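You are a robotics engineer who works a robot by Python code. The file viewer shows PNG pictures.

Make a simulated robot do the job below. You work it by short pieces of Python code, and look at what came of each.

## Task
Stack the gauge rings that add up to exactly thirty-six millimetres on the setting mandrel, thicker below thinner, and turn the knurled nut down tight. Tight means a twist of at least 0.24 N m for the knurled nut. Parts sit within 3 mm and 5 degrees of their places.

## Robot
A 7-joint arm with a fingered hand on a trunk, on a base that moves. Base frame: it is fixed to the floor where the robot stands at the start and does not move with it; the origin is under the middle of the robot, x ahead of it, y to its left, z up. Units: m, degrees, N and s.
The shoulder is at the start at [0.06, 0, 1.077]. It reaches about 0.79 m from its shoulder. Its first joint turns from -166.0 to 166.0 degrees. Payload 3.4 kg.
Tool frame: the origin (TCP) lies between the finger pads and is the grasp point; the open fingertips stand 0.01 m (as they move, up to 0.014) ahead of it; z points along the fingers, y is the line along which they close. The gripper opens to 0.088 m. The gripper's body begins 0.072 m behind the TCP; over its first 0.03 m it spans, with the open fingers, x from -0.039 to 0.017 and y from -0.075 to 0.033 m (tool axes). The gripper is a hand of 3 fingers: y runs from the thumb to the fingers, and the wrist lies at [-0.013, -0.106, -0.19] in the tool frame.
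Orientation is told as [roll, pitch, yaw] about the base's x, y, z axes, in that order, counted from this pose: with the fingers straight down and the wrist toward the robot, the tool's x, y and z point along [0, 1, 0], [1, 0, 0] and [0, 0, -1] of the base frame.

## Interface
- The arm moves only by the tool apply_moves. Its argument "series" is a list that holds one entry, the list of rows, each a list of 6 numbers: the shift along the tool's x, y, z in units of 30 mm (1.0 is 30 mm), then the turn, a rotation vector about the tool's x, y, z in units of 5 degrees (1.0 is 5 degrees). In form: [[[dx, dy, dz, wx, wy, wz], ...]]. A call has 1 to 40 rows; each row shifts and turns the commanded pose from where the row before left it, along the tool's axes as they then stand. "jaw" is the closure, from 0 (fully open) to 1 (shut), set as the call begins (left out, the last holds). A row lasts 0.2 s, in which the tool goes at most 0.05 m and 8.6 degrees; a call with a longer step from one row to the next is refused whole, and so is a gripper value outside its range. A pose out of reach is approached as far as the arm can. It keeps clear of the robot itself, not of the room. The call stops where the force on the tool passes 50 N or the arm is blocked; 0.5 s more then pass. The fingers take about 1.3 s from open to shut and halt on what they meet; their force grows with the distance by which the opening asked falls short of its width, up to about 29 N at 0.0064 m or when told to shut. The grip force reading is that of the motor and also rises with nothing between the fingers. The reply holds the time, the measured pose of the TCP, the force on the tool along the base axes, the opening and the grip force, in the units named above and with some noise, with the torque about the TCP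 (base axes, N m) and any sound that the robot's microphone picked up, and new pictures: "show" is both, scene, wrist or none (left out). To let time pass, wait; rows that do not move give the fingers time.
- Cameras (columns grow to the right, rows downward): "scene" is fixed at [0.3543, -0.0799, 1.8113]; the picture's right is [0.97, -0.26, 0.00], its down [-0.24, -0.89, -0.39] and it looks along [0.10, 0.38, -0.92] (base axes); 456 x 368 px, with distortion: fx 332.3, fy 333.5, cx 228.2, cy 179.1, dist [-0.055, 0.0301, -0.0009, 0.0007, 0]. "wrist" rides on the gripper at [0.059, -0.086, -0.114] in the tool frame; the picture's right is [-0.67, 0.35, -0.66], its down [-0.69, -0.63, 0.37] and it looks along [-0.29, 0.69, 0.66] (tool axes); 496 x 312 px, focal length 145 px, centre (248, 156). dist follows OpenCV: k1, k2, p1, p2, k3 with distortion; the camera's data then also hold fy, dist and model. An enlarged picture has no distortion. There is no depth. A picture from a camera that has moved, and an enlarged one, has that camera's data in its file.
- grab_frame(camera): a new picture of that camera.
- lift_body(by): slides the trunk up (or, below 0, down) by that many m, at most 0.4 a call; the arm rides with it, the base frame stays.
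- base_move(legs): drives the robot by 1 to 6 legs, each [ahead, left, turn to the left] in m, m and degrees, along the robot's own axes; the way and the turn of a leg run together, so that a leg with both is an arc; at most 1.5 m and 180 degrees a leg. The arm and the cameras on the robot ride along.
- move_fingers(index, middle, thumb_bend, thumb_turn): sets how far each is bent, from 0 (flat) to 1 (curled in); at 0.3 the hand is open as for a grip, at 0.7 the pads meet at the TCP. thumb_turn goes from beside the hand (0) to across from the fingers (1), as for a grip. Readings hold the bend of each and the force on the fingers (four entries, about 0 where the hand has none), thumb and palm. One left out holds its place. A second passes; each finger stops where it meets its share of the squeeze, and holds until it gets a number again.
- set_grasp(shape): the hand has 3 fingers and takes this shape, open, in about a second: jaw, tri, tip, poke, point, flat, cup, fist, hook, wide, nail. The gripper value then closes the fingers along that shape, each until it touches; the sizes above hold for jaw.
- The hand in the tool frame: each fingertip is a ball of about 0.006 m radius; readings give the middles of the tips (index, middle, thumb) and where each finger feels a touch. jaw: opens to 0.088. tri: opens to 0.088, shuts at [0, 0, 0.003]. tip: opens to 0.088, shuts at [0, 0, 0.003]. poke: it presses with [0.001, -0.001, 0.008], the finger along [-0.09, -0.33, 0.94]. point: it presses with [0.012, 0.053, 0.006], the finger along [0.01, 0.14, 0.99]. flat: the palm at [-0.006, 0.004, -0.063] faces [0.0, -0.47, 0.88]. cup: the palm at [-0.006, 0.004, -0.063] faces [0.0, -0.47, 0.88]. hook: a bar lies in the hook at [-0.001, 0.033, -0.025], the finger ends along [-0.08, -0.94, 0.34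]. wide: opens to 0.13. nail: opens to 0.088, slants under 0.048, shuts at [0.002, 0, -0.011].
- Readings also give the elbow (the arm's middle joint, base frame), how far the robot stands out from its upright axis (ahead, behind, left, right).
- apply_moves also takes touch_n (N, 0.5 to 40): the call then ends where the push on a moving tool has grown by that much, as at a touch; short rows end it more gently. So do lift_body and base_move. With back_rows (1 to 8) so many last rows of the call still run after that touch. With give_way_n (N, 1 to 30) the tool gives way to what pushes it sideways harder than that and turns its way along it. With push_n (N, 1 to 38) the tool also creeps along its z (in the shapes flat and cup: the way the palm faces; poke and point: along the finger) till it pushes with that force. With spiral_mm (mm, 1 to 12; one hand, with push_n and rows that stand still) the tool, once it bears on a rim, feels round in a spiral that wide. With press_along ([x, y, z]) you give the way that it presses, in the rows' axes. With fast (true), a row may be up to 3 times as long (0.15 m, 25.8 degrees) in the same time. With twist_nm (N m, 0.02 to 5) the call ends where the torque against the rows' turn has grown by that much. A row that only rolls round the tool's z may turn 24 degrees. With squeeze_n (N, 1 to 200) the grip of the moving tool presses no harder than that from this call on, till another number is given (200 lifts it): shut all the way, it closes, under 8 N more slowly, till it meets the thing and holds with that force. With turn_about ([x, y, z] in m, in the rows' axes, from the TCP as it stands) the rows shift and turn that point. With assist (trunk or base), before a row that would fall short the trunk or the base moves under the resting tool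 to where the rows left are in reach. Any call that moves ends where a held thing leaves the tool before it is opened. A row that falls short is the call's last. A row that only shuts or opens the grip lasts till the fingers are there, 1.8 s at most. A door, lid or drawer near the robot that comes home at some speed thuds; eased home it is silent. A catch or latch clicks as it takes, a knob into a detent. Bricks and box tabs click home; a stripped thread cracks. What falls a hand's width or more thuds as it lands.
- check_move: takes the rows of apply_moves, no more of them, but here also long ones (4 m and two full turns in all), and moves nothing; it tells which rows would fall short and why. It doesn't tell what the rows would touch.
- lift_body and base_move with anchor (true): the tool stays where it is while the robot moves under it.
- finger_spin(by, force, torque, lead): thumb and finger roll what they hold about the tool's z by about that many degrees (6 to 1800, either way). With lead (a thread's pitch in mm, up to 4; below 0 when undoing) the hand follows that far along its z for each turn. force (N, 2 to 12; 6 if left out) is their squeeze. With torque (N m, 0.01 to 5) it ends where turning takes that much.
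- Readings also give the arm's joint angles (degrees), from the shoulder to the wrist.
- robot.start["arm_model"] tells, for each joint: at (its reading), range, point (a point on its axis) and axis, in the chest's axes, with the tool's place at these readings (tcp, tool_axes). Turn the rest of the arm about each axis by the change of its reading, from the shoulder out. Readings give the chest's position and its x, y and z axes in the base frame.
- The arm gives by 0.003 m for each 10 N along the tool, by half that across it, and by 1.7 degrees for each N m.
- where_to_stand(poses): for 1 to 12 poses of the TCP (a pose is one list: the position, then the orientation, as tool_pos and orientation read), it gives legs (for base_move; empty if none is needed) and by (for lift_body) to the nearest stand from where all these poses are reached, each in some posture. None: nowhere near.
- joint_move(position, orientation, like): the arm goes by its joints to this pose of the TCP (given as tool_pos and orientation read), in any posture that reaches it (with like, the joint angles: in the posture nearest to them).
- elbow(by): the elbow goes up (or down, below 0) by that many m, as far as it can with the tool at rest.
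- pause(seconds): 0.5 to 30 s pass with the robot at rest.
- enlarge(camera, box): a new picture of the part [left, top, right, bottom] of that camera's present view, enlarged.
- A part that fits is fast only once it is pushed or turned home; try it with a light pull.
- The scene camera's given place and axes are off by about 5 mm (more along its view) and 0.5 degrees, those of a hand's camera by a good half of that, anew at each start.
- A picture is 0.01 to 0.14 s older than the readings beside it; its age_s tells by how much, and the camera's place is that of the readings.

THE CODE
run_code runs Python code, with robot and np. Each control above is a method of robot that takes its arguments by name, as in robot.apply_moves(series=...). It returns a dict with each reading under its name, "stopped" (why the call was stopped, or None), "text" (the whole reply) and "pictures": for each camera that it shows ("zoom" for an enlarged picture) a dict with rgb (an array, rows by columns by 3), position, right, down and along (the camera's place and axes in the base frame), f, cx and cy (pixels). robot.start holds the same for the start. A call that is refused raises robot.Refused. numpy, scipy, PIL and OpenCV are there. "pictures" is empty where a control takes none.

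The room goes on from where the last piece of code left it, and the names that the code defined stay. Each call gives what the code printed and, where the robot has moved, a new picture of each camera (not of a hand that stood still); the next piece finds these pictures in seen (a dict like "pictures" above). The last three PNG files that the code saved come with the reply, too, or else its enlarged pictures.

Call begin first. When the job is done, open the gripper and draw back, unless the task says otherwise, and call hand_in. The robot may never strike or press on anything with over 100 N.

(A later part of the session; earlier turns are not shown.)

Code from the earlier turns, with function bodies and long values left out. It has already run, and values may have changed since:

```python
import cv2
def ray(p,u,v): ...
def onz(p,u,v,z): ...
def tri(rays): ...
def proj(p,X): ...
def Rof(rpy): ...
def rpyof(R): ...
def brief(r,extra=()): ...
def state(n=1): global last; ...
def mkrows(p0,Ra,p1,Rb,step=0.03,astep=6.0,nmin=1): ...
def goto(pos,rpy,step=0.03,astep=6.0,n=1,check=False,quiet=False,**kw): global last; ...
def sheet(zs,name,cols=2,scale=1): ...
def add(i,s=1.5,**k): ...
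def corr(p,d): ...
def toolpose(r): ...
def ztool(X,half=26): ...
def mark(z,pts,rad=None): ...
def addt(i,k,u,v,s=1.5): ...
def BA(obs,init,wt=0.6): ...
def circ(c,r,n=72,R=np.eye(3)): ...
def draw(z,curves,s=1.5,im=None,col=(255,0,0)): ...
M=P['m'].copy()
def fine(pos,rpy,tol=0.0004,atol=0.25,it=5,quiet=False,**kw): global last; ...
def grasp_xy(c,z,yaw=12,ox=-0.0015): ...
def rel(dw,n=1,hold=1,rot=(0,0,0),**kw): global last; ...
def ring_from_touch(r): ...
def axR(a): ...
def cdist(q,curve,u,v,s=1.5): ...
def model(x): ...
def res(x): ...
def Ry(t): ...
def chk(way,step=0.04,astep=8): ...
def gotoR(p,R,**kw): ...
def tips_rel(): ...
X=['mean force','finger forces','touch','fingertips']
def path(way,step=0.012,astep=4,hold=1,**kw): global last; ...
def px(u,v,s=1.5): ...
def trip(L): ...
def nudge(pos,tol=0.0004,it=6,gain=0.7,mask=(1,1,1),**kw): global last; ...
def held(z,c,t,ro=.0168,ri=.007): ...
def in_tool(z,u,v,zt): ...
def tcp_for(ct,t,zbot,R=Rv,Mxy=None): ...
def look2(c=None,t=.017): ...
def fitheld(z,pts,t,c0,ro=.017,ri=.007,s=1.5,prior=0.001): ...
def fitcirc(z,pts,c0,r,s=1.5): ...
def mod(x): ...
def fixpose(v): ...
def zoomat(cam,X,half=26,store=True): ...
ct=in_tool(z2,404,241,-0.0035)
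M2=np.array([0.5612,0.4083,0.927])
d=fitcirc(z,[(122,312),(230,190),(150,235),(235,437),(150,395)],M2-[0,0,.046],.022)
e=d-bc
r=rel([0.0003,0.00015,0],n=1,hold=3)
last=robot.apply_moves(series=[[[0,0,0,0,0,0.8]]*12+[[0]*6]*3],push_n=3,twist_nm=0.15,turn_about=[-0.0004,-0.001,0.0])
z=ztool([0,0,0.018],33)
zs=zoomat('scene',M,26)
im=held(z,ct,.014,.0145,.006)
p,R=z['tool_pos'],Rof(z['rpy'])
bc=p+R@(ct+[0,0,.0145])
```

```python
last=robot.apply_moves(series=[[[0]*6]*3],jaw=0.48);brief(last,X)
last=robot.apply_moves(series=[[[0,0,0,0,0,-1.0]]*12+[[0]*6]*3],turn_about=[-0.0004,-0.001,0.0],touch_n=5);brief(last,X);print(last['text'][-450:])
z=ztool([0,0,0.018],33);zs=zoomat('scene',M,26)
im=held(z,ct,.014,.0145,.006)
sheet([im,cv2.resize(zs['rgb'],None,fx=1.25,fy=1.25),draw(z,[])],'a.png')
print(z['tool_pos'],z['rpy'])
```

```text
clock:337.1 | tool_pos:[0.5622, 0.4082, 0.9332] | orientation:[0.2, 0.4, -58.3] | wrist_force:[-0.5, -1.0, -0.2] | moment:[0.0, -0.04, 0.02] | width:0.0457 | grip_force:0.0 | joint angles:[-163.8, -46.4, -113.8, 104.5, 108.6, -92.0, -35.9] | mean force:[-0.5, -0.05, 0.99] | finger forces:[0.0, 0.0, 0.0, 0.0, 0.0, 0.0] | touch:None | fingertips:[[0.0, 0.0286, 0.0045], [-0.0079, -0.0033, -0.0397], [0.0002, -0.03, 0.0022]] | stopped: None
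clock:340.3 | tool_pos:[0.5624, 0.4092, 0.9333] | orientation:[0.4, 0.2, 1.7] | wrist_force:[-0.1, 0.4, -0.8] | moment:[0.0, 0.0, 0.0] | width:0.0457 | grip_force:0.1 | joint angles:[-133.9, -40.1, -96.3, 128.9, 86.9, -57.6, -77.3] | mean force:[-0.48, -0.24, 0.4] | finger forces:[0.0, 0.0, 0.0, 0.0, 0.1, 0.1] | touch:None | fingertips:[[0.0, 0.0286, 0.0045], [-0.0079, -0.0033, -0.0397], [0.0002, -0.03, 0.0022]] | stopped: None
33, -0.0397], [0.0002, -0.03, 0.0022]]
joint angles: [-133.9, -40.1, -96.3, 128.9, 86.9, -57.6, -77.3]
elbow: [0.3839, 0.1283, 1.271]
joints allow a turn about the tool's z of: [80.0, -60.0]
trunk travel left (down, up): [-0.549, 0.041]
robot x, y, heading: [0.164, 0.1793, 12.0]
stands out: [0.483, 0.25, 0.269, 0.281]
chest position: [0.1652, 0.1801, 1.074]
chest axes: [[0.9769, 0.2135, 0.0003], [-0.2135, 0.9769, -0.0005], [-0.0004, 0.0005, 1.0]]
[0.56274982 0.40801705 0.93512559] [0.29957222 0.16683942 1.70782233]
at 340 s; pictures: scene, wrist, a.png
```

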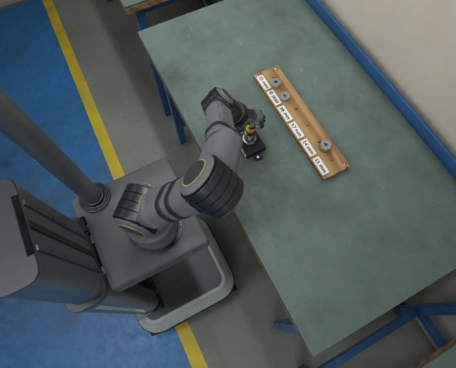

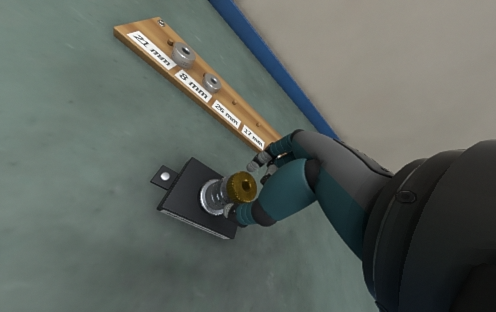

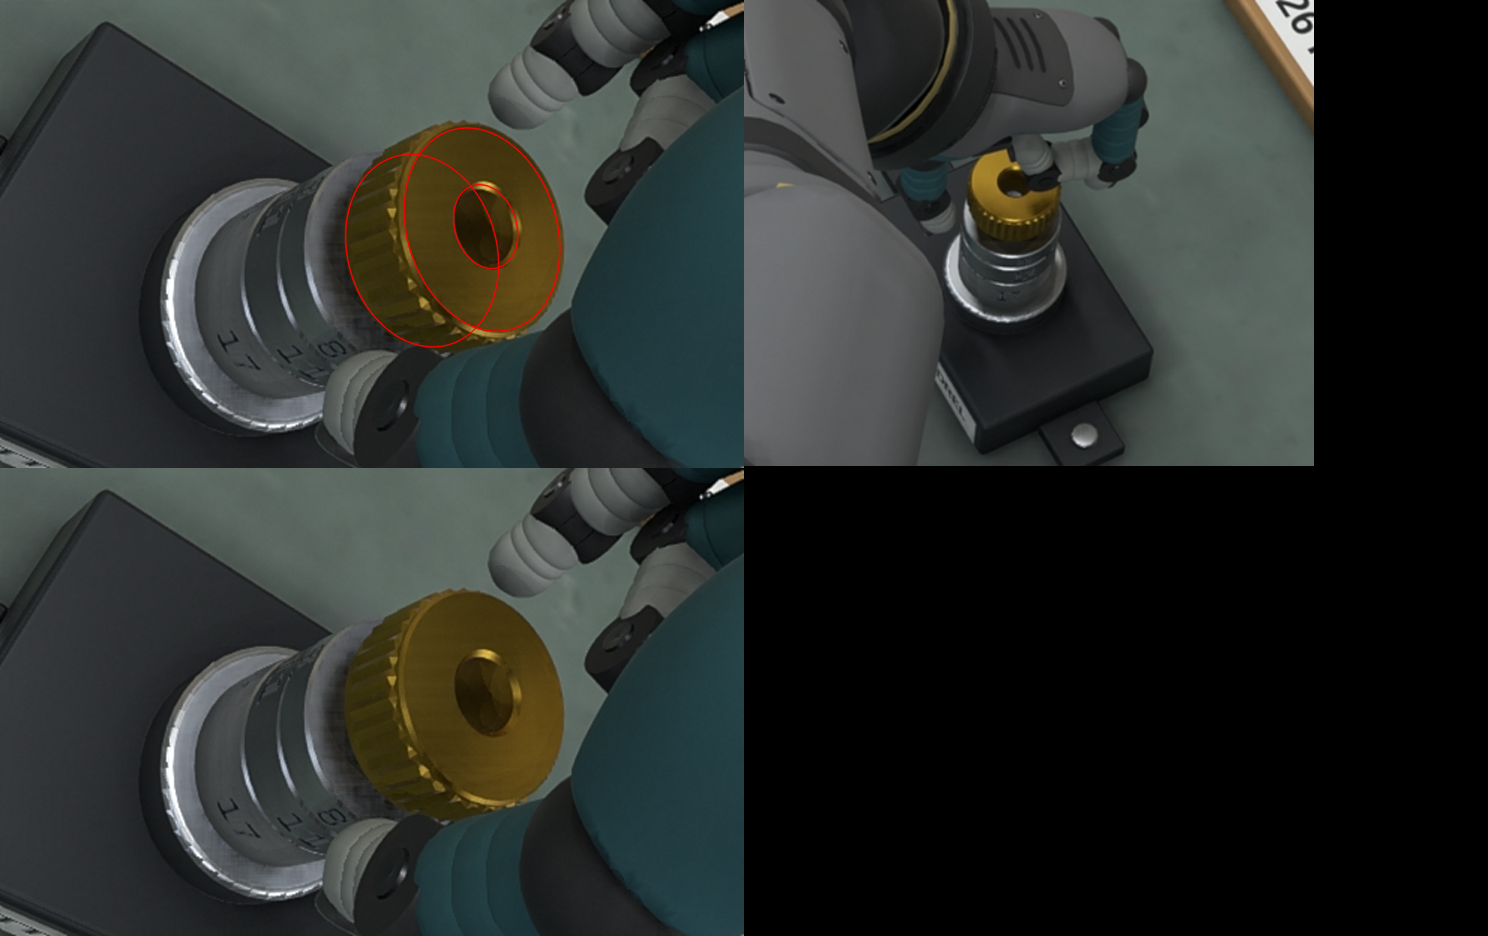

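```python
r=rel([0,0,0.0015],n=1,hold=2);brief(r)
zA=ztool([0,0,0.018],33);sA=zoomat('scene',M,22)
last=robot.finger_spin(by=360,force=6,torque=0.15,lead=1.5);print(last['text'])
z=ztool([0,0,0.018],33);zs=zoomat('scene',M,22)
sheet([held(zA,ct,.014,.0145,.006),cv2.resize(sA['rgb'],None,fx=1.25,fy=1.25),held(z,ct,.014,.0145,.006),cv2.resize(zs['rgb'],None,fx=1.25,fy=1.25)],'a.png')
print(zA['tool_pos'],z['tool_pos'],z['rpy'])
```

```text
clock:341.0 | tool_pos:[0.5617, 0.4093, 0.9359] | orientation:[0.4, 0.2, 1.6] | wrist_force:[-0.8, 0.0, -0.6] | moment:[-0.02, 0.01, 0.02] | width:0.0457 | grip_force:0.0 | joint angles:[-133.7, -40.0, -95.9, 128.8, 87.3, -57.8, -77.5] | stopped: None
clock: 366.1
tool_pos: [0.5616, 0.4087, 0.9329]
orientation: [0.4, 0.2, 1.6]
wrist_force: [0.2, -0.5, 0.0]
mean force: [0.19, -0.06, 0.17]
moment: [-0.02, -0.04, -0.01]
width: 0.0288
grip_force: 0.0
shape: tip
bend: [0.57, 0.96, 0.59, 1.0]
finger forces: [0.0, 0.1, 0.0, 0.0, 0.1, 0.0]
fingertips: [[0.008, 0.0201, 0.0042], [-0.0074, -0.0024, -0.044], [-0.0082, -0.0231, 0.0034]]
joint angles: [-133.8, -40.0, -96.2, 129.0, 87.0, -57.6, -77.2]
elbow: [0.3827, 0.1251, 1.2717]
trunk travel left (down, up): [-0.549, 0.041]
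robot x, y, heading: [0.164, 0.1793, 12.0]
stands out: [0.479, 0.25, 0.269, 0.281]
chest position: [0.1652, 0.1802, 1.074]
chest axes: [[0.9769, 0.2136, 0.0003], [-0.2136, 0.9769, -0.0006], [-0.0004, 0.0005, 1.0]]
fingers rolled: 362.0
strokes: 11
[0.56311903 0.40807041 0.9351273 ] [0.56219446 0.40785001 0.93446833] [0.33305692 0.18269088 1.68571152]
at 366 s; pictures: scene, wrist, a.png
```

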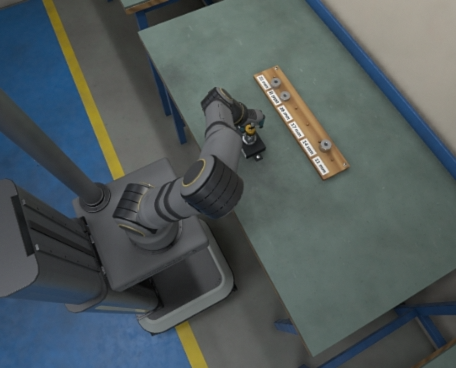

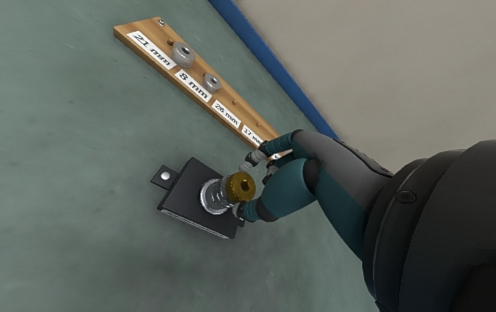

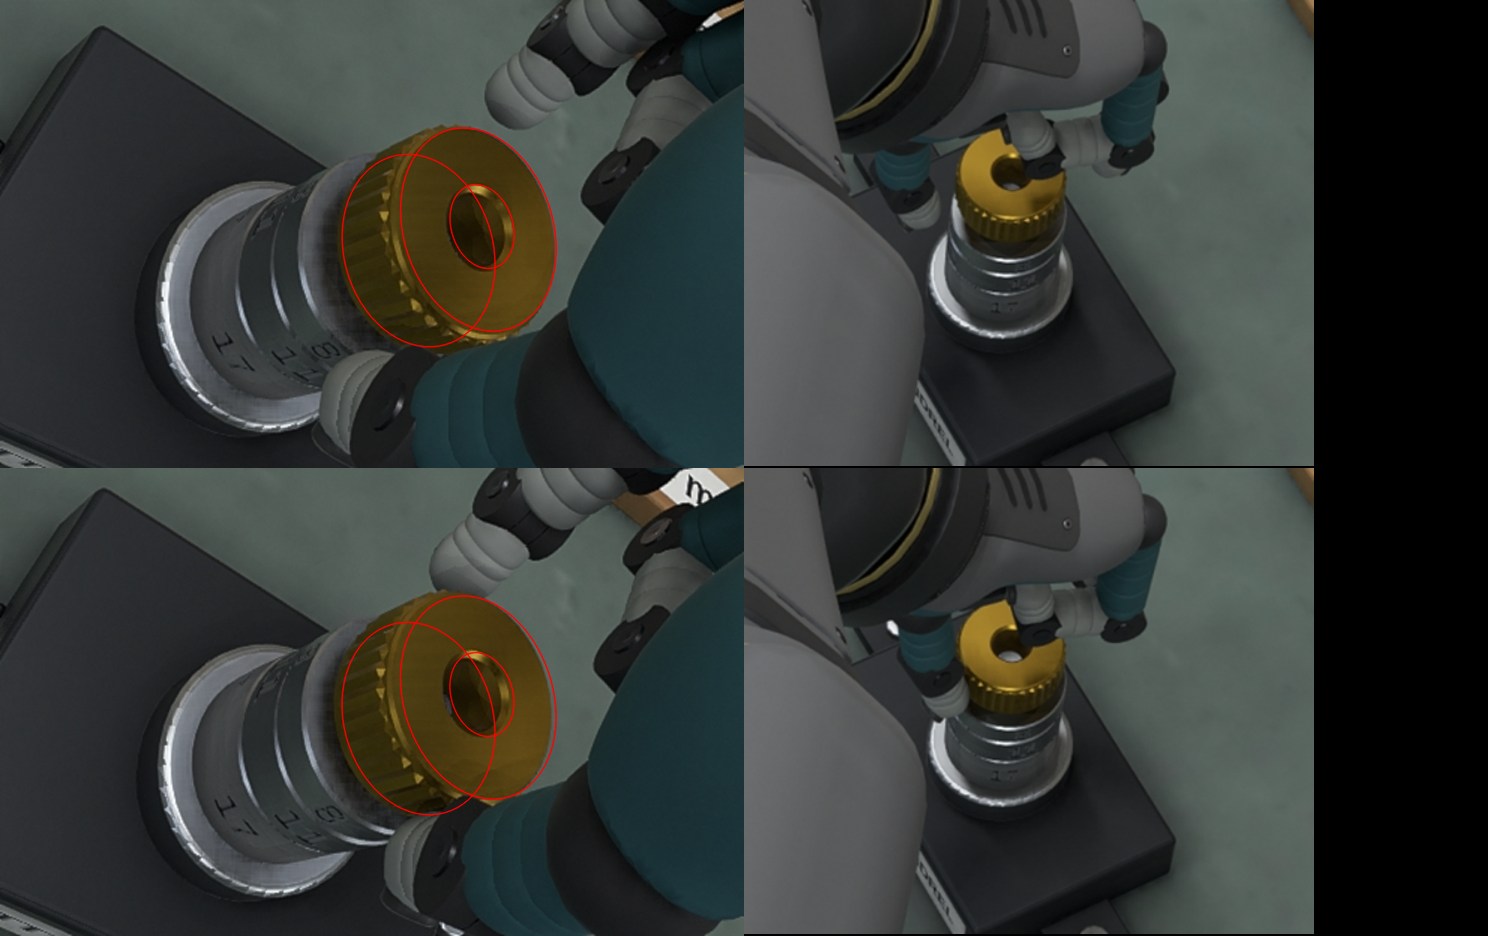

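```python
last=robot.finger_spin(by=720,force=6,torque=0.15,lead=1.8);print(last['text'])
z=ztool([0,0,0.018],33);zs=zoomat('scene',M,22)
sheet([held(z,ct,.014,.0145,.006),cv2.resize(zs['rgb'],None,fx=1.25,fy=1.25),draw(z,[])],'a.png')
print(z['tool_pos'],z['rpy'])
```

```text
clock: 410.2
tool_pos: [0.5623, 0.4089, 0.9296]
orientation: [0.4, 0.2, 1.6]
wrist_force: [0.1, -0.5, 0.1]
mean force: [-2.29, -0.35, 0.05]
moment: [0.01, -0.01, -0.01]
width: 0.0256
grip_force: 0.0
shape: tip
bend: [0.56, 0.95, 0.64, 1.0]
finger forces: [0.0, 0.0, 0.0, 0.0, 0.0, 0.0]
fingertips: [[0.0068, 0.0215, 0.0042], [-0.007, -0.0029, -0.0428], [-0.0077, -0.0221, 0.0038]]
joint angles: [-134.5, -40.2, -97.1, 129.1, 86.2, -57.5, -76.5]
elbow: [0.3893, 0.1272, 1.2714]
trunk travel left (down, up): [-0.549, 0.041]
robot x, y, heading: [0.164, 0.1793, 12.0]
stands out: [0.48, 0.25, 0.269, 0.281]
chest position: [0.1652, 0.1802, 1.074]
chest axes: [[0.9769, 0.2135, 0.0003], [-0.2135, 0.9769, -0.0006], [-0.0004, 0.0005, 1.0]]
fingers rolled: 721.0
strokes: 21
[0.56211114 0.40838221 0.93053227] [0.24179529 0.26907591 1.5670452 ]
at 410 s; pictures: scene, wrist, a.png
```

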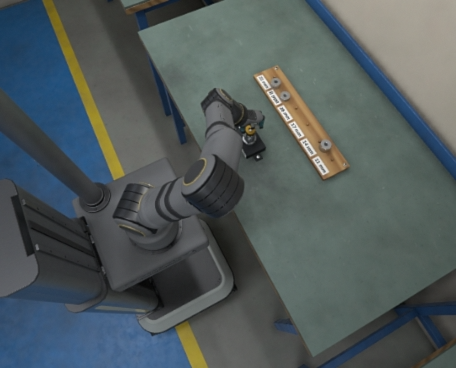

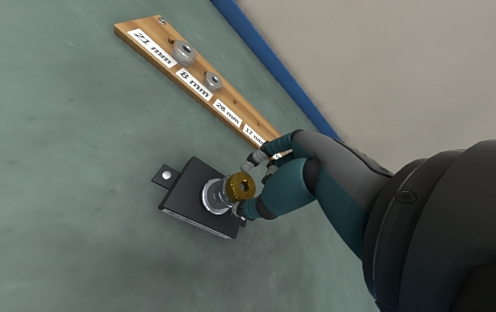

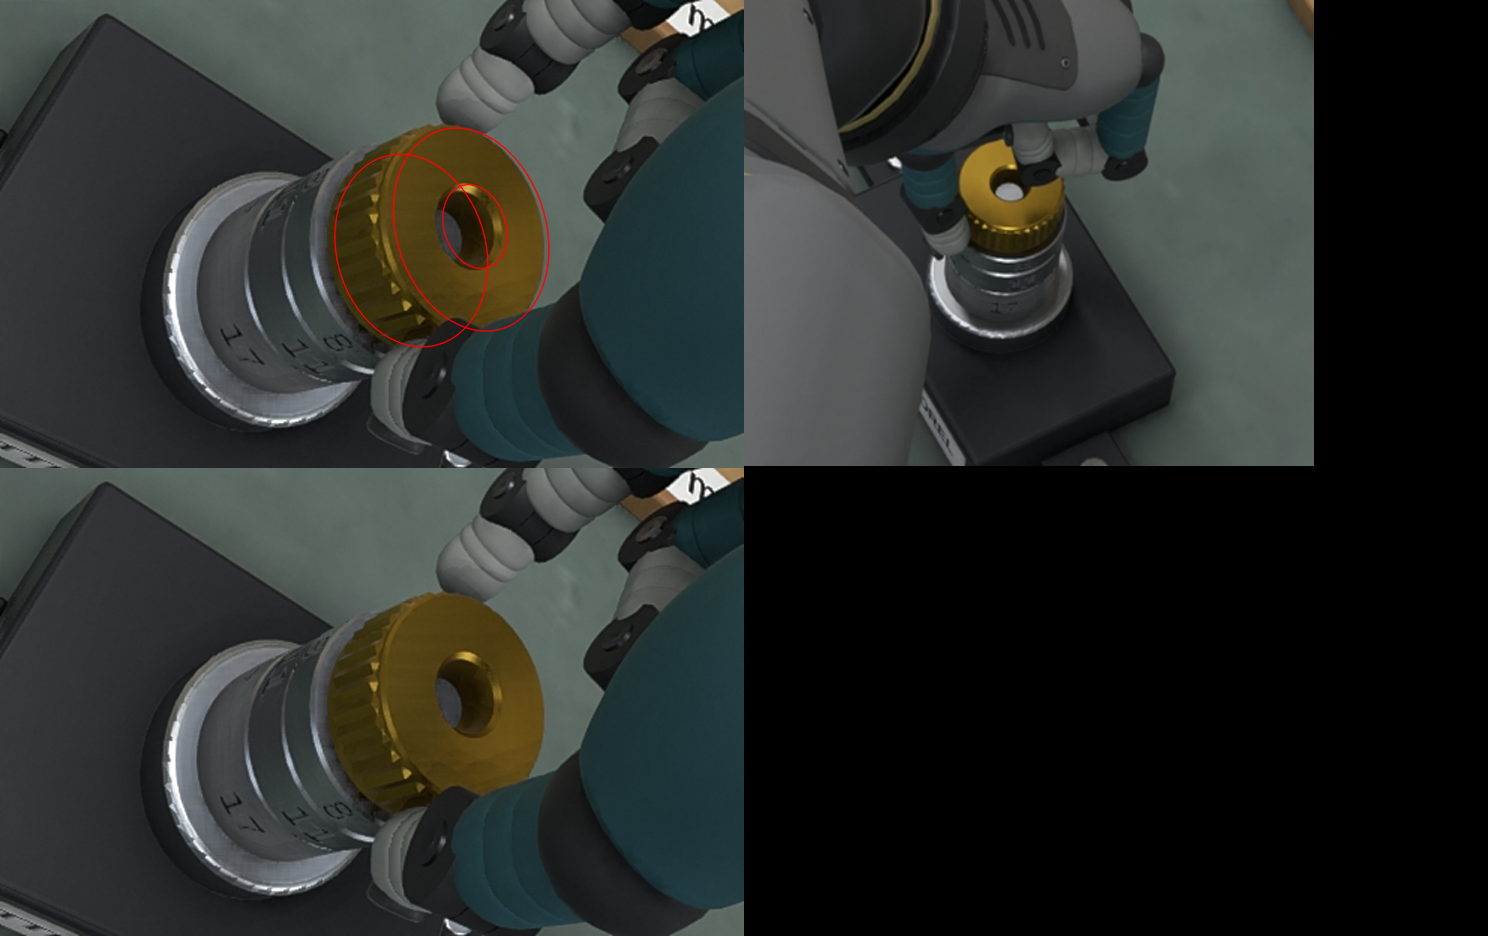

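```python
last=robot.finger_spin(by=540,force=6,torque=0.15,lead=1.5);print(last['text'])
z=ztool([0,0,0.018],33);zs=zoomat('scene',M,22)
sheet([held(z,ct,.014,.0145,.006),cv2.resize(zs['rgb'],None,fx=1.25,fy=1.25),draw(z,[])],'a.png')
print(z['tool_pos'],z['rpy'])
```

```text
clock: 448.9
tool_pos: [0.5631, 0.4073, 0.9297]
orientation: [0.2, -0.2, 4.3]
wrist_force: [-0.3, 0.7, 0.2]
mean force: [-0.23, -0.65, 0.19]
moment: [0.0, -0.02, -0.03]
width: 0.0345
grip_force: 0.0
shape: tip
bend: [0.54, 0.93, 0.54, 1.0]
finger forces: [0.0, 0.0, 0.0, 0.1, 0.1, 0.0]
fingertips: [[-0.0002, 0.0221, 0.0031], [-0.0067, -0.0033, -0.0399], [-0.0009, -0.0239, 0.0018]]
joint angles: [-133.0, -39.5, -97.1, 130.0, 85.2, -54.5, -78.3]
elbow: [0.3815, 0.1229, 1.2718]
trunk travel left (down, up): [-0.548, 0.042]
robot x, y, heading: [0.164, 0.1793, 12.0]
stands out: [0.481, 0.25, 0.269, 0.281]
chest position: [0.1652, 0.1802, 1.074]
chest axes: [[0.9769, 0.2135, 0.0003], [-0.2135, 0.9769, -0.0005], [-0.0004, 0.0005, 1.0]]
fingers rolled: 354.0
strokes: 11
stopped: the twist at the wrist rose to the torque asked for
[0.56313902 0.40825477 0.92905242] [ 0.39164973 -0.11475571  4.44707351]
at 449 s; pictures: scene, wrist, a.png
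```

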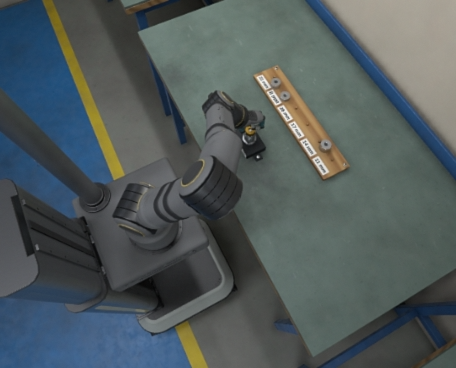

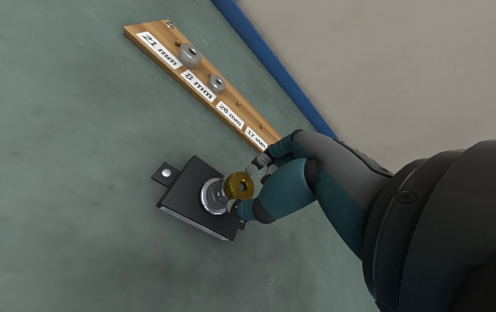

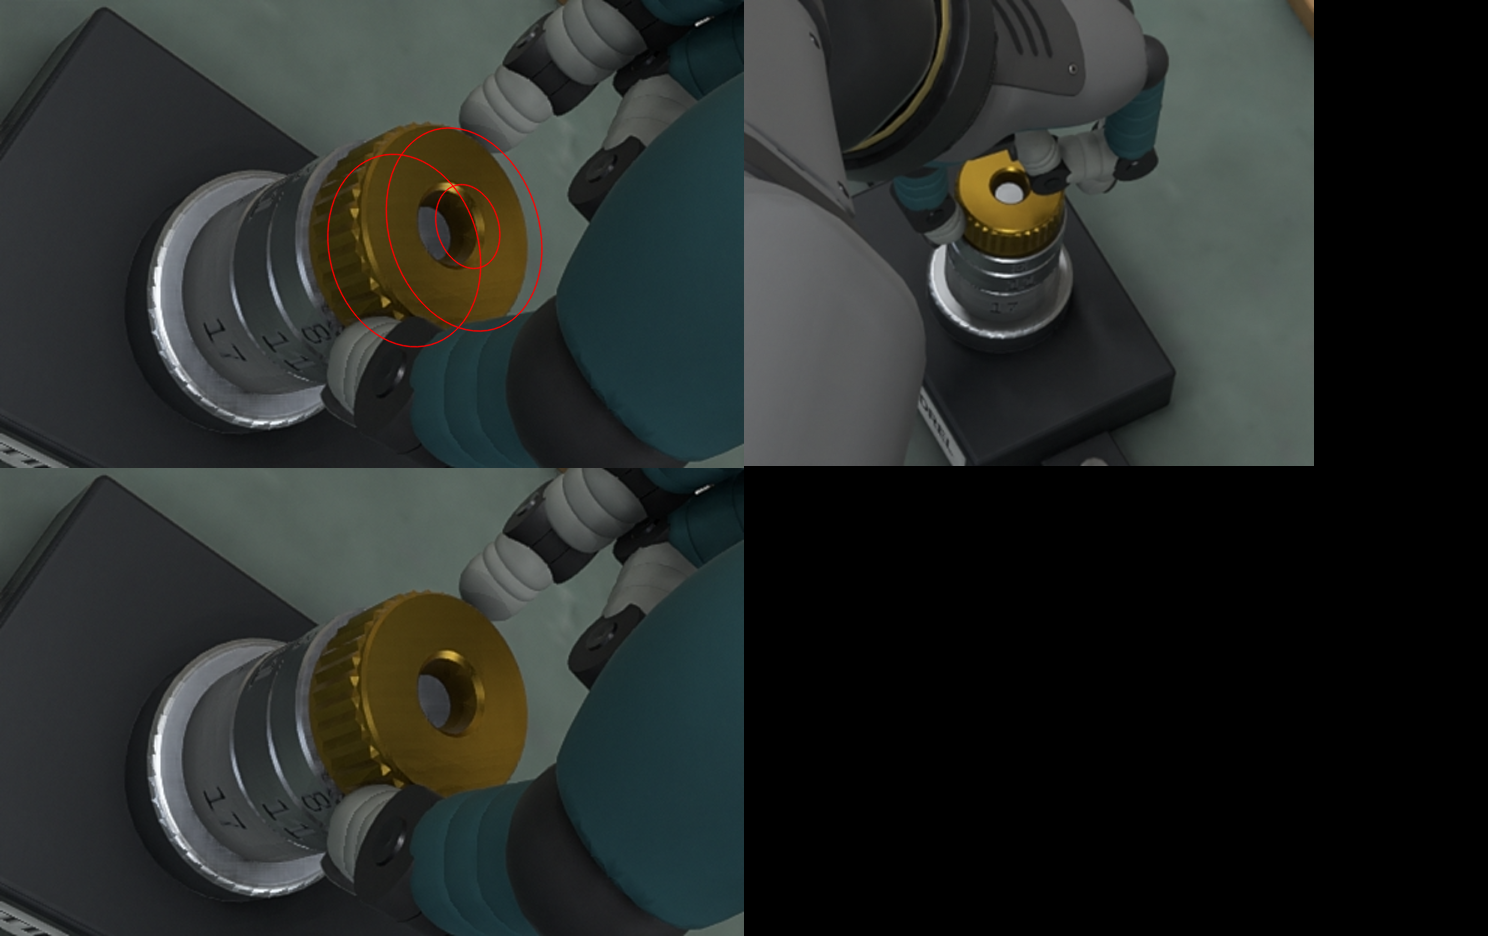

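```python
for zt in (-0.001,-0.002,-0.003): print(in_tool(z,452,224,zt).round(4))
def meas(n=10):
    global last
    F=[];T=[]
    for i in range(n):
        last=robot.apply_moves(series=[[[0]*6]]);F.append(last['wrist_force']);T.append(last['moment'])
    return np.mean(F,0),np.mean(T,0),np.std(T,0)
F0,T0,sd=meas(12);print(F0.round(2),T0.round(3),sd.round(3))
cn=in_tool(z,452,224,-0.002)
R=Rof(z['rpy']);e=R@np.array([cn[0]+0.0002,cn[1]+0.001,0]);print(e)
r=rel(e+[0,0,-0.0005],n=1,hold=2);brief(r)
last=robot.apply_moves(series=[[[0]*6]*8],jaw=1.0,squeeze_n=24);brief(last,X)
F,T,sd=meas(8);print(F.round(2),(T-T0).round(3));brief(last,X)
z=ztool([0,0,0.0],26);sheet([z],'a.png',scale=1.5,cols=1)
```

```text
[ 0.0004 -0.0008 -0.001 ]
[ 0.001  -0.0016 -0.002 ]
[ 0.0015 -0.0023 -0.003 ]
[ 0.01  0.05 -0.11] [-0.003  0.001  0.007] [0.013 0.018 0.015]
[-6.66353888e-04  1.11787726e-03  6.81465545e-06]
clock:453.2 | tool_pos:[0.563, 0.4092, 0.9292] | orientation:[0.4, -0.2, 4.5] | wrist_force:[-0.1, 0.8, -0.2] | moment:[-0.01, 0.02, -0.02] | width:0.0345 | grip_force:0.0 | joint angles:[-133.2, -39.5, -97.2, 130.0, 85.1, -54.6, -78.1] | stopped: None
clock:455.6 | tool_pos:[0.5626, 0.4095, 0.9288] | orientation:[0.4, -0.1, 4.6] | wrist_force:[-0.6, 1.5, -0.2] | moment:[0.01, 0.04, 0.1] | width:0.0214 | grip_force:24.5 | joint angles:[-133.3, -39.6, -97.3, 130.0, 85.1, -54.5, -78.1] | mean force:[-0.87, 0.28, 0.12] | finger forces:[23.1, 0.1, 0.1, 0.0, 24.2, 0.0] | touch:[[-0.001, 0.0133, 0.0026], None, [-0.0006, -0.0174, 0.0017]] | fingertips:[[0.0006, 0.0163, 0.0033], [-0.0067, -0.0021, -0.0488], [-0.0013, -0.0207, 0.0023]] | stopped: None
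[-1.62  0.55  0.04] [0.021 0.02  0.06 ]
clock:458.0 | tool_pos:[0.5626, 0.4094, 0.9288] | orientation:[0.4, -0.1, 4.6] | wrist_force:[-2.2, 0.2, -0.1] | moment:[-0.02, 0.05, 0.03] | width:0.0214 | grip_force:23.8 | joint angles:[-133.3, -39.6, -97.3, 130.0, 85.1, -54.5, -78.1] | mean force:[-1.42, 0.6, 0.05] | finger forces:[22.3, 0.1, 0.0, 0.1, 24.1, 0.1] | touch:[[-0.0005, 0.013, 0.0031], None, [-0.0009, -0.017, 0.0023]] | fingertips:[[0.0006, 0.0163, 0.0033], [-0.0067, -0.0021, -0.0488], [-0.0013, -0.0207, 0.0023]] | stopped: None
at 458 s; pictures: scene, wrist, a.png
```

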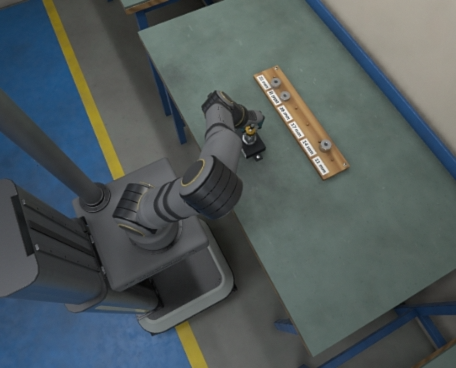

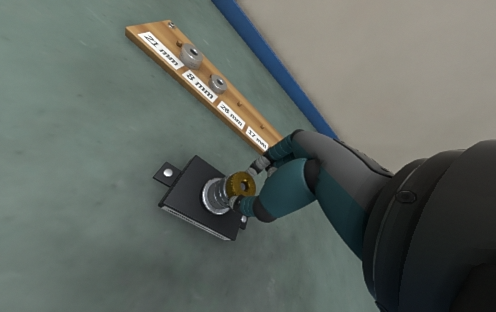

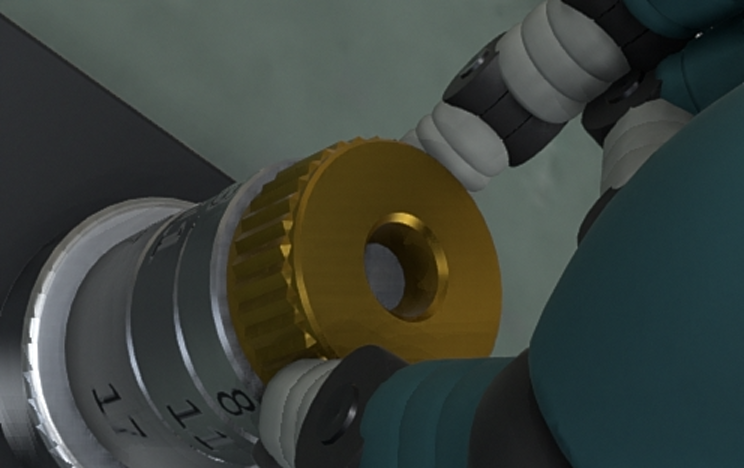

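```python
zsq=[z]
for k in range(20):
    last=robot.apply_moves(series=[[[0,0,0,0,0,0.2]]*2+[[0]*6]],turn_about=[-0.0005,-0.002,0.0])
    st=last['stopped']
    F,T,sd=meas(4)
    print(k,last['orientation'][2],F.round(1),(T-T0).round(3),last['grip_force'],last.get('touch'),st,[l for l in last['text'].split('\n') if 'sound' in l or 'crack' in l])
    if (T-T0)[2]>=0.33 or st or np.linalg.norm(F)>12: break
z=ztool([0,0,0.0],26);sheet([zsq[0],z],'a.png',scale=1.5)
```

```text
0 2.5 [-2.2 -0.8  0. ] [0.003 0.007 0.046] 23.8 [[0.0003, 0.0129, 0.003], None, [0.0, -0.0156, 0.0016]] None []
1 0.8 [-3.2 -2.9 -0.5] [-0.014  0.014  0.126] 24.0 [[0.0013, 0.0129, 0.0035], None, [0.0005, -0.0167, 0.0015]] None []
2 -1.5 [-3.4 -5.8  1.5] [-0.007  0.049  0.173] 23.8 [[0.0004, 0.0133, 0.0028], None, [0.0023, -0.0173, 0.0022]] None []
3 -3.6 [-4.6 -6.   1.7] [0.003 0.034 0.151] 23.3 [[-0.0004, 0.0136, 0.0026], None, [0.0021, -0.0171, 0.0018]] None []
4 -5.3 [-1.8 -6.3  1.1] [0.006 0.007 0.156] 24.2 [[0.0005, 0.0128, 0.002], None, [-0.0008, -0.016, 0.0023]] None []
5 -7.2 [-3.7 -5.5  1.6] [ 0.011 -0.021  0.178] 23.8 [[0.0001, 0.0131, 0.0027], None, [-0.0001, -0.0172, 0.002]] None []
6 -8.9 [-4.1 -6.9 -0.3] [ 0.001 -0.001  0.251] 24.3 [[0.0001, 0.0132, 0.0028], None, [-0.0009, -0.0168, 0.0016]] None []
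7 -11.2 [-4.6 -7.1  0.1] [-0.004 -0.006  0.241] 23.7 [[-0.0004, 0.0127, 0.0026], None, [0.0009, -0.0169, 0.0024]] None []
8 -13.4 [-5.1 -8.1 -0.4] [-0.017 -0.006  0.288] 23.7 [[0.0008, 0.0129, 0.0028], None, [0.0002, -0.0165, 0.0019]] None []
9 -15.2 [-4.6 -6.8 -0.2] [-0.017 -0.008  0.283] 23.7 [[0.0003, 0.0129, 0.0026], None, [0.001, -0.0164, 0.0022]] None []
10 -17.3 [-5.2 -7.8  0.8] [-0.017  0.017  0.273] 24.5 [[-0.0004, 0.0126, 0.0032], None, [0.0011, -0.0163, 0.0026]] None []
11 -19.3 [-7.1 -7.5  0.1] [-0.014 -0.008  0.286] 24.1 [[-0.0001, 0.0135, 0.0032], None, [0.0005, -0.0166, 0.0019]] None []
12 -21.1 [-7.  -6.3  0.2] [-0.009 -0.008  0.298] 24.3 [[0.0001, 0.0129, 0.0032], None, [0.0008, -0.0172, 0.0015]] None []
13 -23.1 [-8.2 -8.  -0.1] [-0.012 -0.001  0.333] 24.0 [[-0.0002, 0.013, 0.0022], None, [-0.0001, -0.0172, 0.0023]] None []
at 486 s; pictures: scene, wrist, a.png
```

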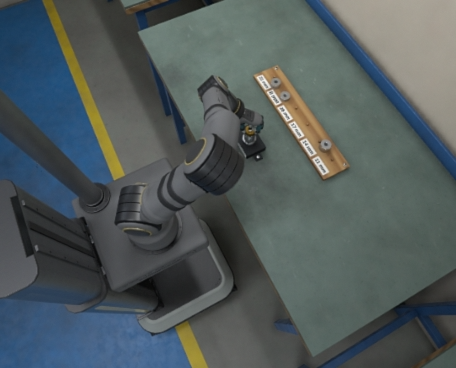

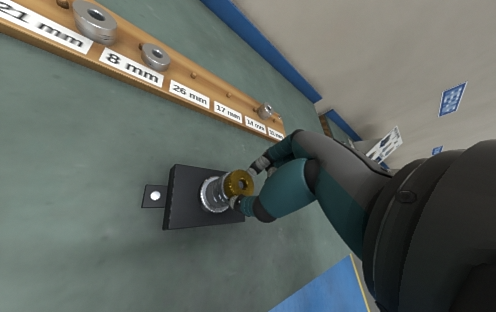

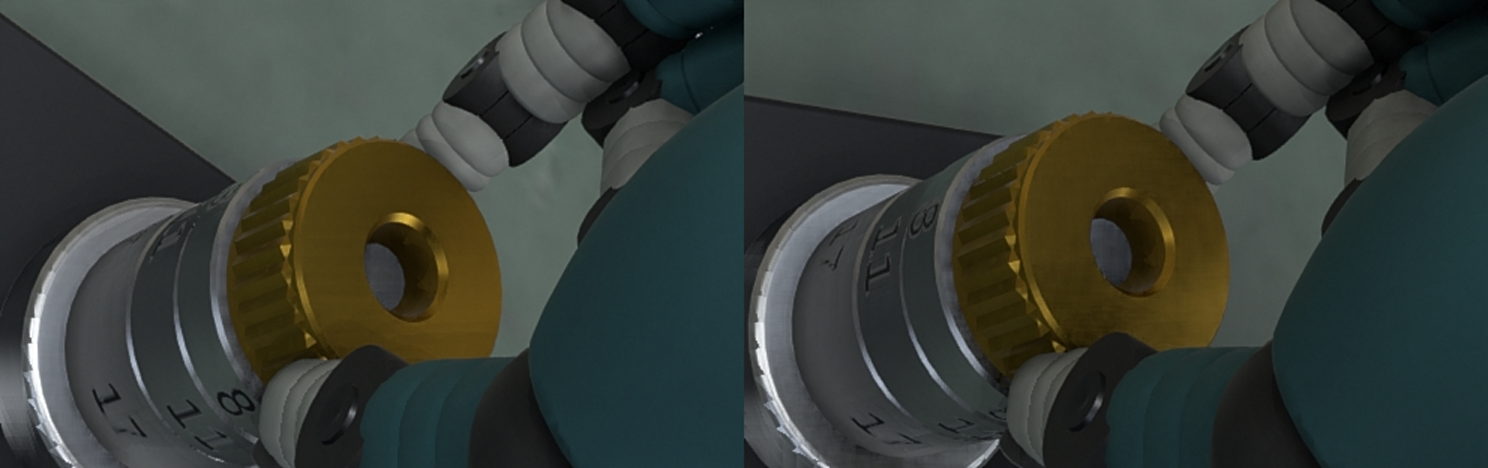

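```python
print(in_tool(z,389,241,-0.002).round(4))
for k in range(16):
    dw=np.array([F[0],F[1],0])*0.00012
    turn=0.0 if np.linalg.norm(F[:2])>4 else 0.2
    R=Rof(last['orientation'])
    row=[float(x) for x in R.T@dw/0.03/2]+[0,0,turn]
    last=robot.apply_moves(series=[[row]*2+[[0]*6]],turn_about=[0.0005,-0.0015,0.0])
    st=last['stopped']
    F,T,sd=meas(6)
    print(k,last['orientation'][2],F.round(1),(T-T0).round(3),last['grip_force'],last.get('touch'),st,[l for l in last['text'].split('\n') if 'sound' in l or 'crack' in l])
    if ((T-T0)[2]>=0.32 and np.linalg.norm(F[:2])<4) or (T-T0)[2]>0.38 or st or np.linalg.norm(F)>14: break
z2=ztool([0,0,0.0],26);sheet([z,z2],'a.png',scale=1.5)
```

```text
[ 0.0023 -0.0003 -0.002 ]
0 -23.1 [-5.5 -7.5 -0.3] [-0.008 -0.001  0.308] 24.1 [[-0.0007, 0.0134, 0.0034], None, [0.0009, -0.0161, 0.0016]] None []
1 -23.1 [-6.4 -6.1  0.2] [-0.003  0.001  0.302] 24.3 [[0.001, 0.0136, 0.0026], None, [0.0011, -0.0159, 0.0016]] None []
2 -23.1 [-4.9 -6.   0.1] [-0.02  -0.021  0.292] 24.2 [[0.0014, 0.0128, 0.003], None, [0.0009, -0.0163, 0.0022]] None []
3 -23.2 [-3.6 -4.6  0.4] [-0.012 -0.026  0.255] 24.4 [[0.0011, 0.0132, 0.0025], None, [0.0023, -0.0154, 0.0021]] None []
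4 -23.3 [-2.2 -4.7  0.3] [-0.022 -0.026  0.178] 23.8 [[0.001, 0.013, 0.003], None, [0.0015, -0.0148, 0.002]] None []
5 -23.2 [-3.2 -4.3  0.5] [-0.028 -0.044  0.198] 24.3 [[0.0014, 0.0134, 0.0032], None, [0.002, -0.015, 0.0019]] None []
6 -23.2 [-2.7 -2.4  0.3] [-0.008 -0.054  0.208] 23.9 [[0.001, 0.0132, 0.0032], None, [0.0019, -0.0153, 0.0013]] None []
7 -25.9 [-5.  -6.2  0.1] [-0.033 -0.019  0.042] 24.0 [[0.0002, 0.0113, 0.0023], None, [0.003, -0.0142, 0.002]] None []
8 -25.9 [-3.4 -5.6  0.2] [-0.007 -0.003 -0.025] 24.0 [[0.0003, 0.012, 0.003], None, [0.0015, -0.0124, 0.002]] None []
9 -25.9 [-3.4 -5.1  0.2] [-0.023 -0.019 -0.027] 23.6 [[0.0012, 0.0121, 0.0038], None, [0.001, -0.0119, 0.0017]] None []
10 -25.9 [-3.6 -6.2  0.2] [-0.003  0.016 -0.017] 23.7 [[0.002, 0.0116, 0.0021], None, [0.002, -0.0124, 0.0016]] None []
11 -25.9 [-3.  -5.5  0. ] [-0.01   0.012 -0.007] 23.9 [[0.002, 0.0114, 0.0022], None, [0.0026, -0.0124, 0.0024]] None []
12 -25.8 [-3.3 -4.6 -0.2] [-0.003 -0.029 -0.03 ] 24.0 [[0.0018, 0.0114, 0.0017], None, [0.0017, -0.0102, 0.0015]] None []
13 -26.8 [  3.  -12.    0.3] [-0.017 -0.001 -0.072] 24.3 [[0.0018, 0.0018, -0.0013], None, None] None []
14 -26.8 [ 5.  -9.3 -0.7] [-0.007  0.001 -0.048] 24.0 [[0.0031, -0.0005, -0.0014], None, None] None []
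15 -26.7 [ 4.7 -8.  -1.1] [-0.022 -0.006 -0.028] 24.0 [[0.0026, -0.0016, -0.0015], None, None] None []
at 530 s; pictures: scene, wrist, a.png
```

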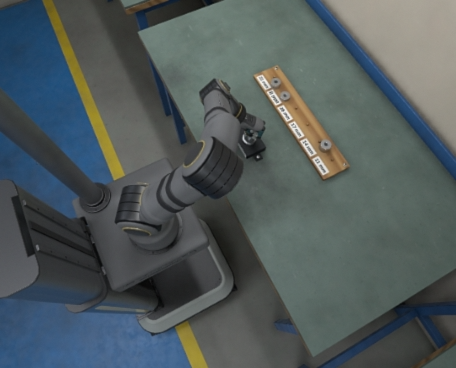

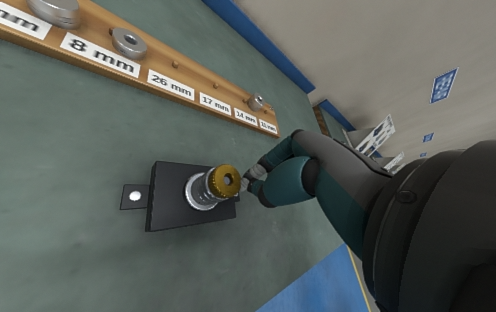

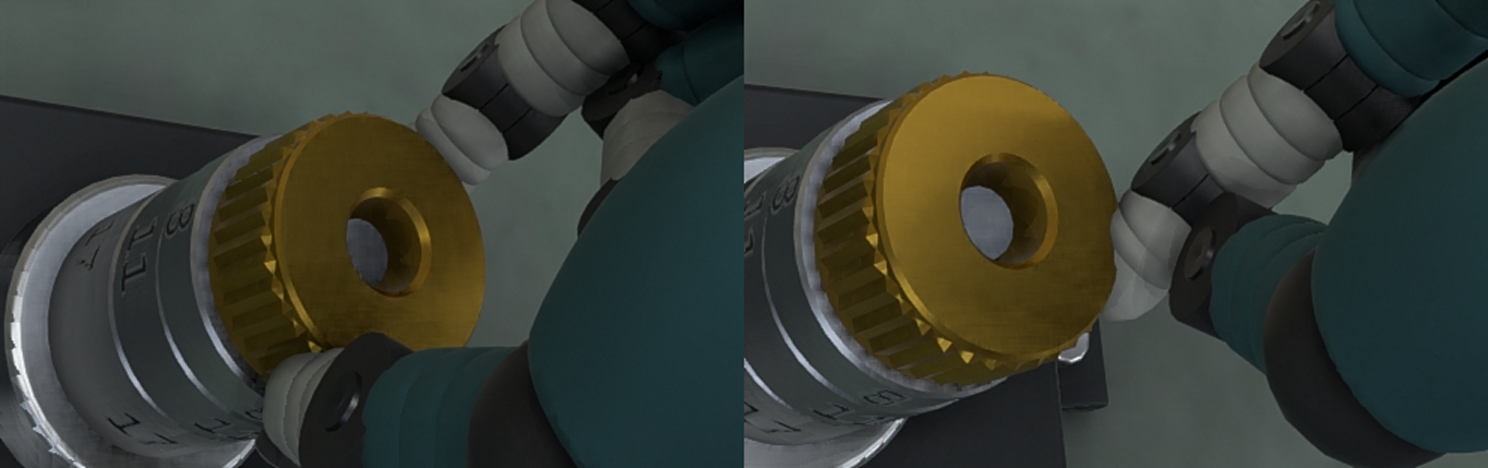

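```python
cn=in_tool(z2,1009-744,211,-0.002);print(cn)
R=Rof(last['orientation'])
r=rel(R@np.array([-0.004,0,0]),n=2,hold=2);brief(r,X)
last=robot.apply_moves(series=[[[0]*6]*3],jaw=0.42);brief(last,X)
r=rel(R@np.array([cn[0]+0.004,cn[1]+0.001,0]),n=5,hold=2,touch_n=4);brief(r,X)
last=robot.apply_moves(series=[[[0,0,0,0,0,-1.0]]*6+[[0]*6]*3],turn_about=[0,-0.001,0.0],touch_n=5);brief(last,X)
z=ztool([0,0,0.005],26);zs=zoomat('scene',M,22)
sheet([held(z,[0,-0.001,-0.002],.014,.0145,.006),cv2.resize(zs['rgb'],None,fx=1.25,fy=1.25),draw(z,[])],'a.png');print(z['tool_pos'])
```

```text
[ 0.01796815 -0.00804534 -0.002     ]
clock:530.9 | tool_pos:[0.5559, 0.3868, 0.9288] | orientation:[0.2, 0.1, -26.3] | wrist_force:[0.4, -2.2, -0.2] | moment:[0.01, -0.01, -0.01] | width:0.0017 | grip_force:23.7 | joint angles:[-145.0, -38.1, -103.5, 124.6, 96.3, -72.3, -55.4] | mean force:[-0.14, -2.34, -0.71] | finger forces:[0.1, 0.0, 0.0, 0.0, 0.0, 0.1] | touch:None | fingertips:[[0.004, -0.0129, -0.005], [-0.0072, -0.001, -0.0494], [-0.004, 0.0091, -0.0051]] | stopped: None
clock:532.5 | tool_pos:[0.5557, 0.3873, 0.9286] | orientation:[0.2, 0.1, -26.3] | wrist_force:[-0.3, 0.5, 0.1] | moment:[-0.02, -0.01, 0.0] | width:0.0512 | grip_force:0.0 | joint angles:[-145.1, -38.1, -103.5, 124.6, 96.3, -72.3, -55.3] | mean force:[-0.9, -0.55, 0.62] | finger forces:[0.1, 0.0, 0.0, 0.1, 0.1, 0.0] | touch:None | fingertips:[[-0.0006, 0.0312, 0.0028], [-0.0071, -0.0025, -0.0391], [-0.0001, -0.0326, 0.0026]] | stopped: None
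clock:534.1 | tool_pos:[0.5605, 0.4112, 0.9273] | orientation:[0.2, 0.1, -26.3] | wrist_force:[0.3, 0.6, -0.5] | moment:[0.0, -0.01, 0.01] | width:0.0512 | grip_force:0.0 | joint angles:[-151.6, -40.7, -106.4, 120.1, 96.1, -74.9, -54.9] | mean force:[0.12, 0.25, -0.34] | finger forces:[0.0, 0.0, 0.0, 0.0, 0.0, 0.0] | touch:None | fingertips:[[-0.0006, 0.0312, 0.0028], [-0.0071, -0.0025, -0.0391], [-0.0001, -0.0326, 0.0026]] | stopped: None
clock:536.1 | tool_pos:[0.5597, 0.4117, 0.9275] | orientation:[-0.1, -0.2, 3.7] | wrist_force:[-0.4, -0.1, -0.8] | moment:[0.01, 0.0, 0.05] | width:0.0512 | grip_force:0.0 | joint angles:[-134.9, -39.7, -97.7, 129.8, 85.1, -56.2, -77.0] | mean force:[0.54, 0.22, -0.13] | finger forces:[0.0, 0.1, 0.1, 0.1, 0.0, 0.0] | touch:None | fingertips:[[-0.0006, 0.0312, 0.0028], [-0.0071, -0.0025, -0.0391], [-0.0001, -0.0326, 0.0026]] | stopped: None
[0.56072358 0.41113932 0.92740621]
at 536 s; pictures: scene, wrist, a.png
```

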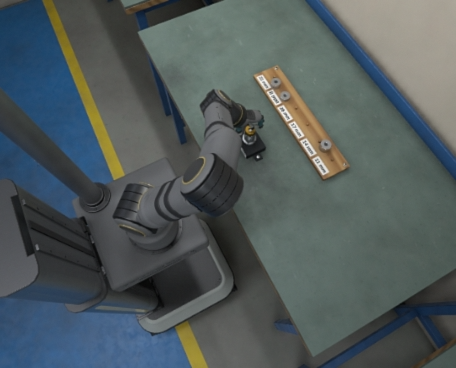

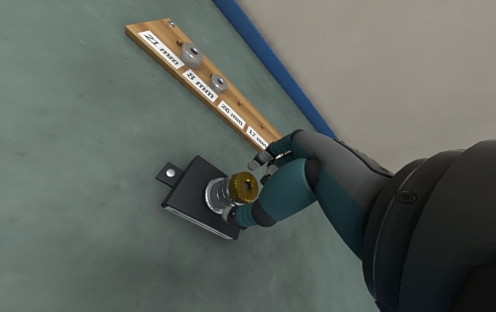

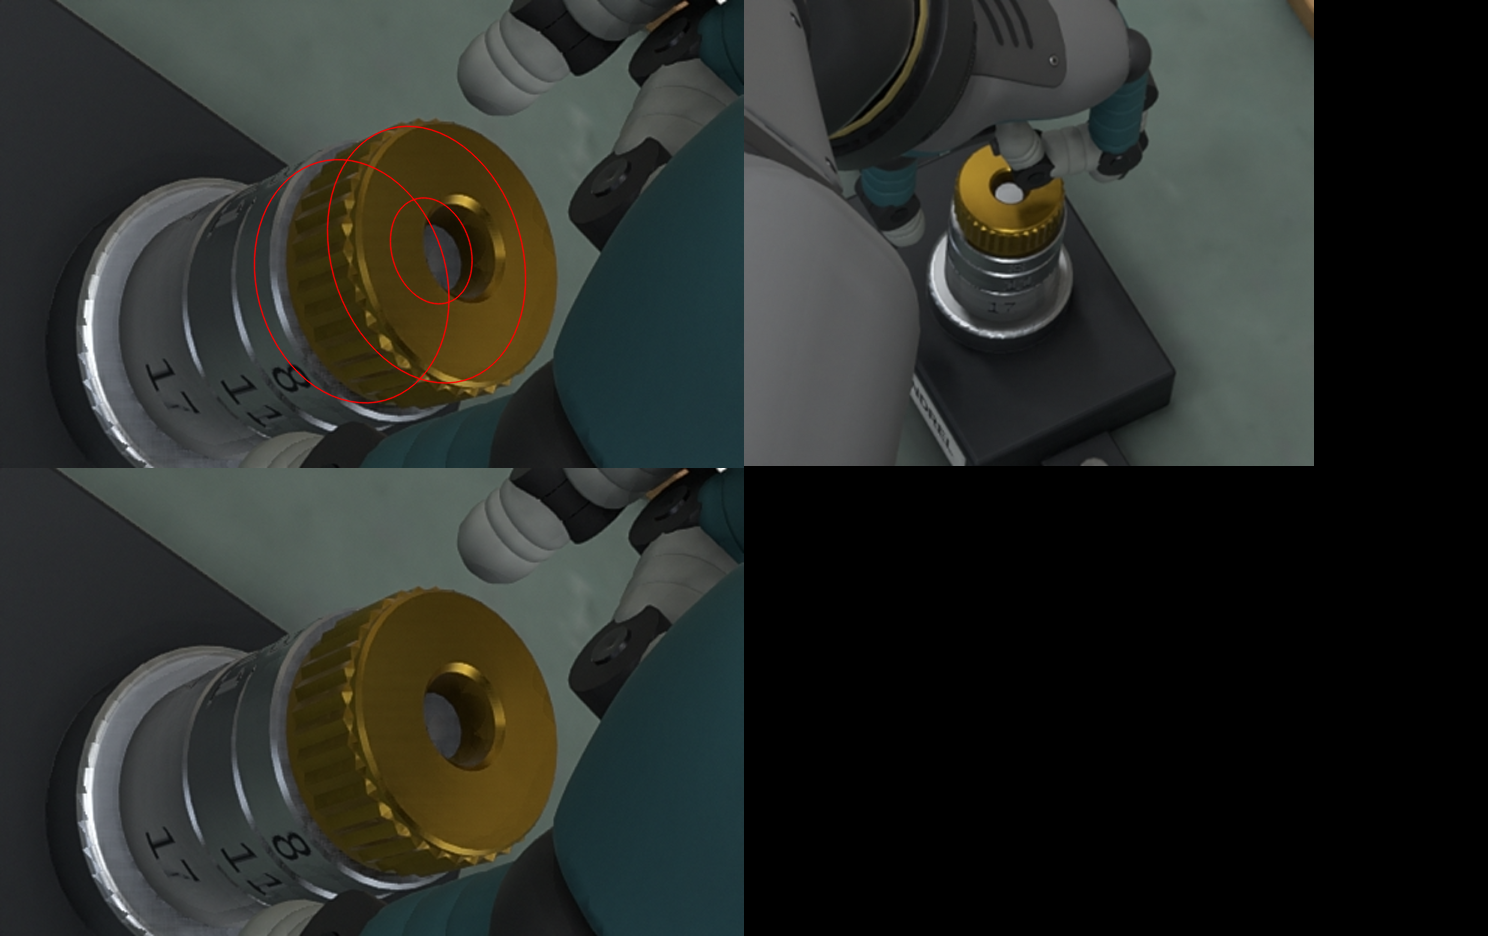

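```python
cn=in_tool(z,464,248,-0.0036);print(cn)
R=Rof(z['rpy']);e=R@np.array([cn[0]+0.001,cn[1]+0.001,0]);print(e)
r=rel(e+[0,0,0.0007],n=2,hold=2);brief(r)
F0,T0,sd=meas(8);print(F0.round(2),T0.round(3))
zb=ztool([0,0,0.005],26)
last=robot.apply_moves(series=[[[0]*6]*5],jaw=1.0,squeeze_n=24);brief(last,X)
F,T,sd=meas(4);print(F.round(2),(T-T0).round(3))
zc=ztool([0,0,0.005],26)
sheet([held(zb,[-0.001,-0.001,-0.003],.014,.0145,.006),held(zc,[-0.001,-0.001,-0.003],.014,.0145,.006)],'a.png')
```

```text
[-0.00279423  0.00106387 -0.0036    ]
[ 2.17552823e-03 -1.65702269e-03  1.37241604e-05]
clock:537.0 | tool_pos:[0.5618, 0.4096, 0.9295] | orientation:[-0.1, -0.2, 3.7] | wrist_force:[-0.2, 0.0, -0.3] | moment:[-0.04, 0.04, 0.01] | width:0.0512 | grip_force:0.1 | joint angles:[-134.3, -39.7, -97.5, 129.6, 85.3, -55.9, -77.7] | stopped: None
[-0.15  0.09  0.14] [0.001 0.004 0.016]
clock:542.0 | tool_pos:[0.562, 0.4095, 0.9293] | orientation:[-0.1, -0.2, 3.7] | wrist_force:[0.9, 0.3, 0.1] | moment:[0.04, -0.02, -0.01] | width:0.0194 | grip_force:24.1 | joint angles:[-134.4, -39.7, -97.6, 129.6, 85.3, -55.9, -77.6] | mean force:[0.24, -0.28, 0.17] | finger forces:[21.9, 0.0, 0.0, 0.0, 21.6, 0.1] | touch:[[-0.0006, 0.0118, 0.0027], None, [0.0001, -0.0172, 0.0018]] | fingertips:[[-0.0001, 0.0149, 0.0033], [-0.0073, -0.0035, -0.0478], [0.0004, -0.0202, 0.0016]] | stopped: None
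[-0.05 -0.05  0.02] [-0.009 -0.001 -0.019]
at 543 s; pictures: scene, wrist, a.png
```

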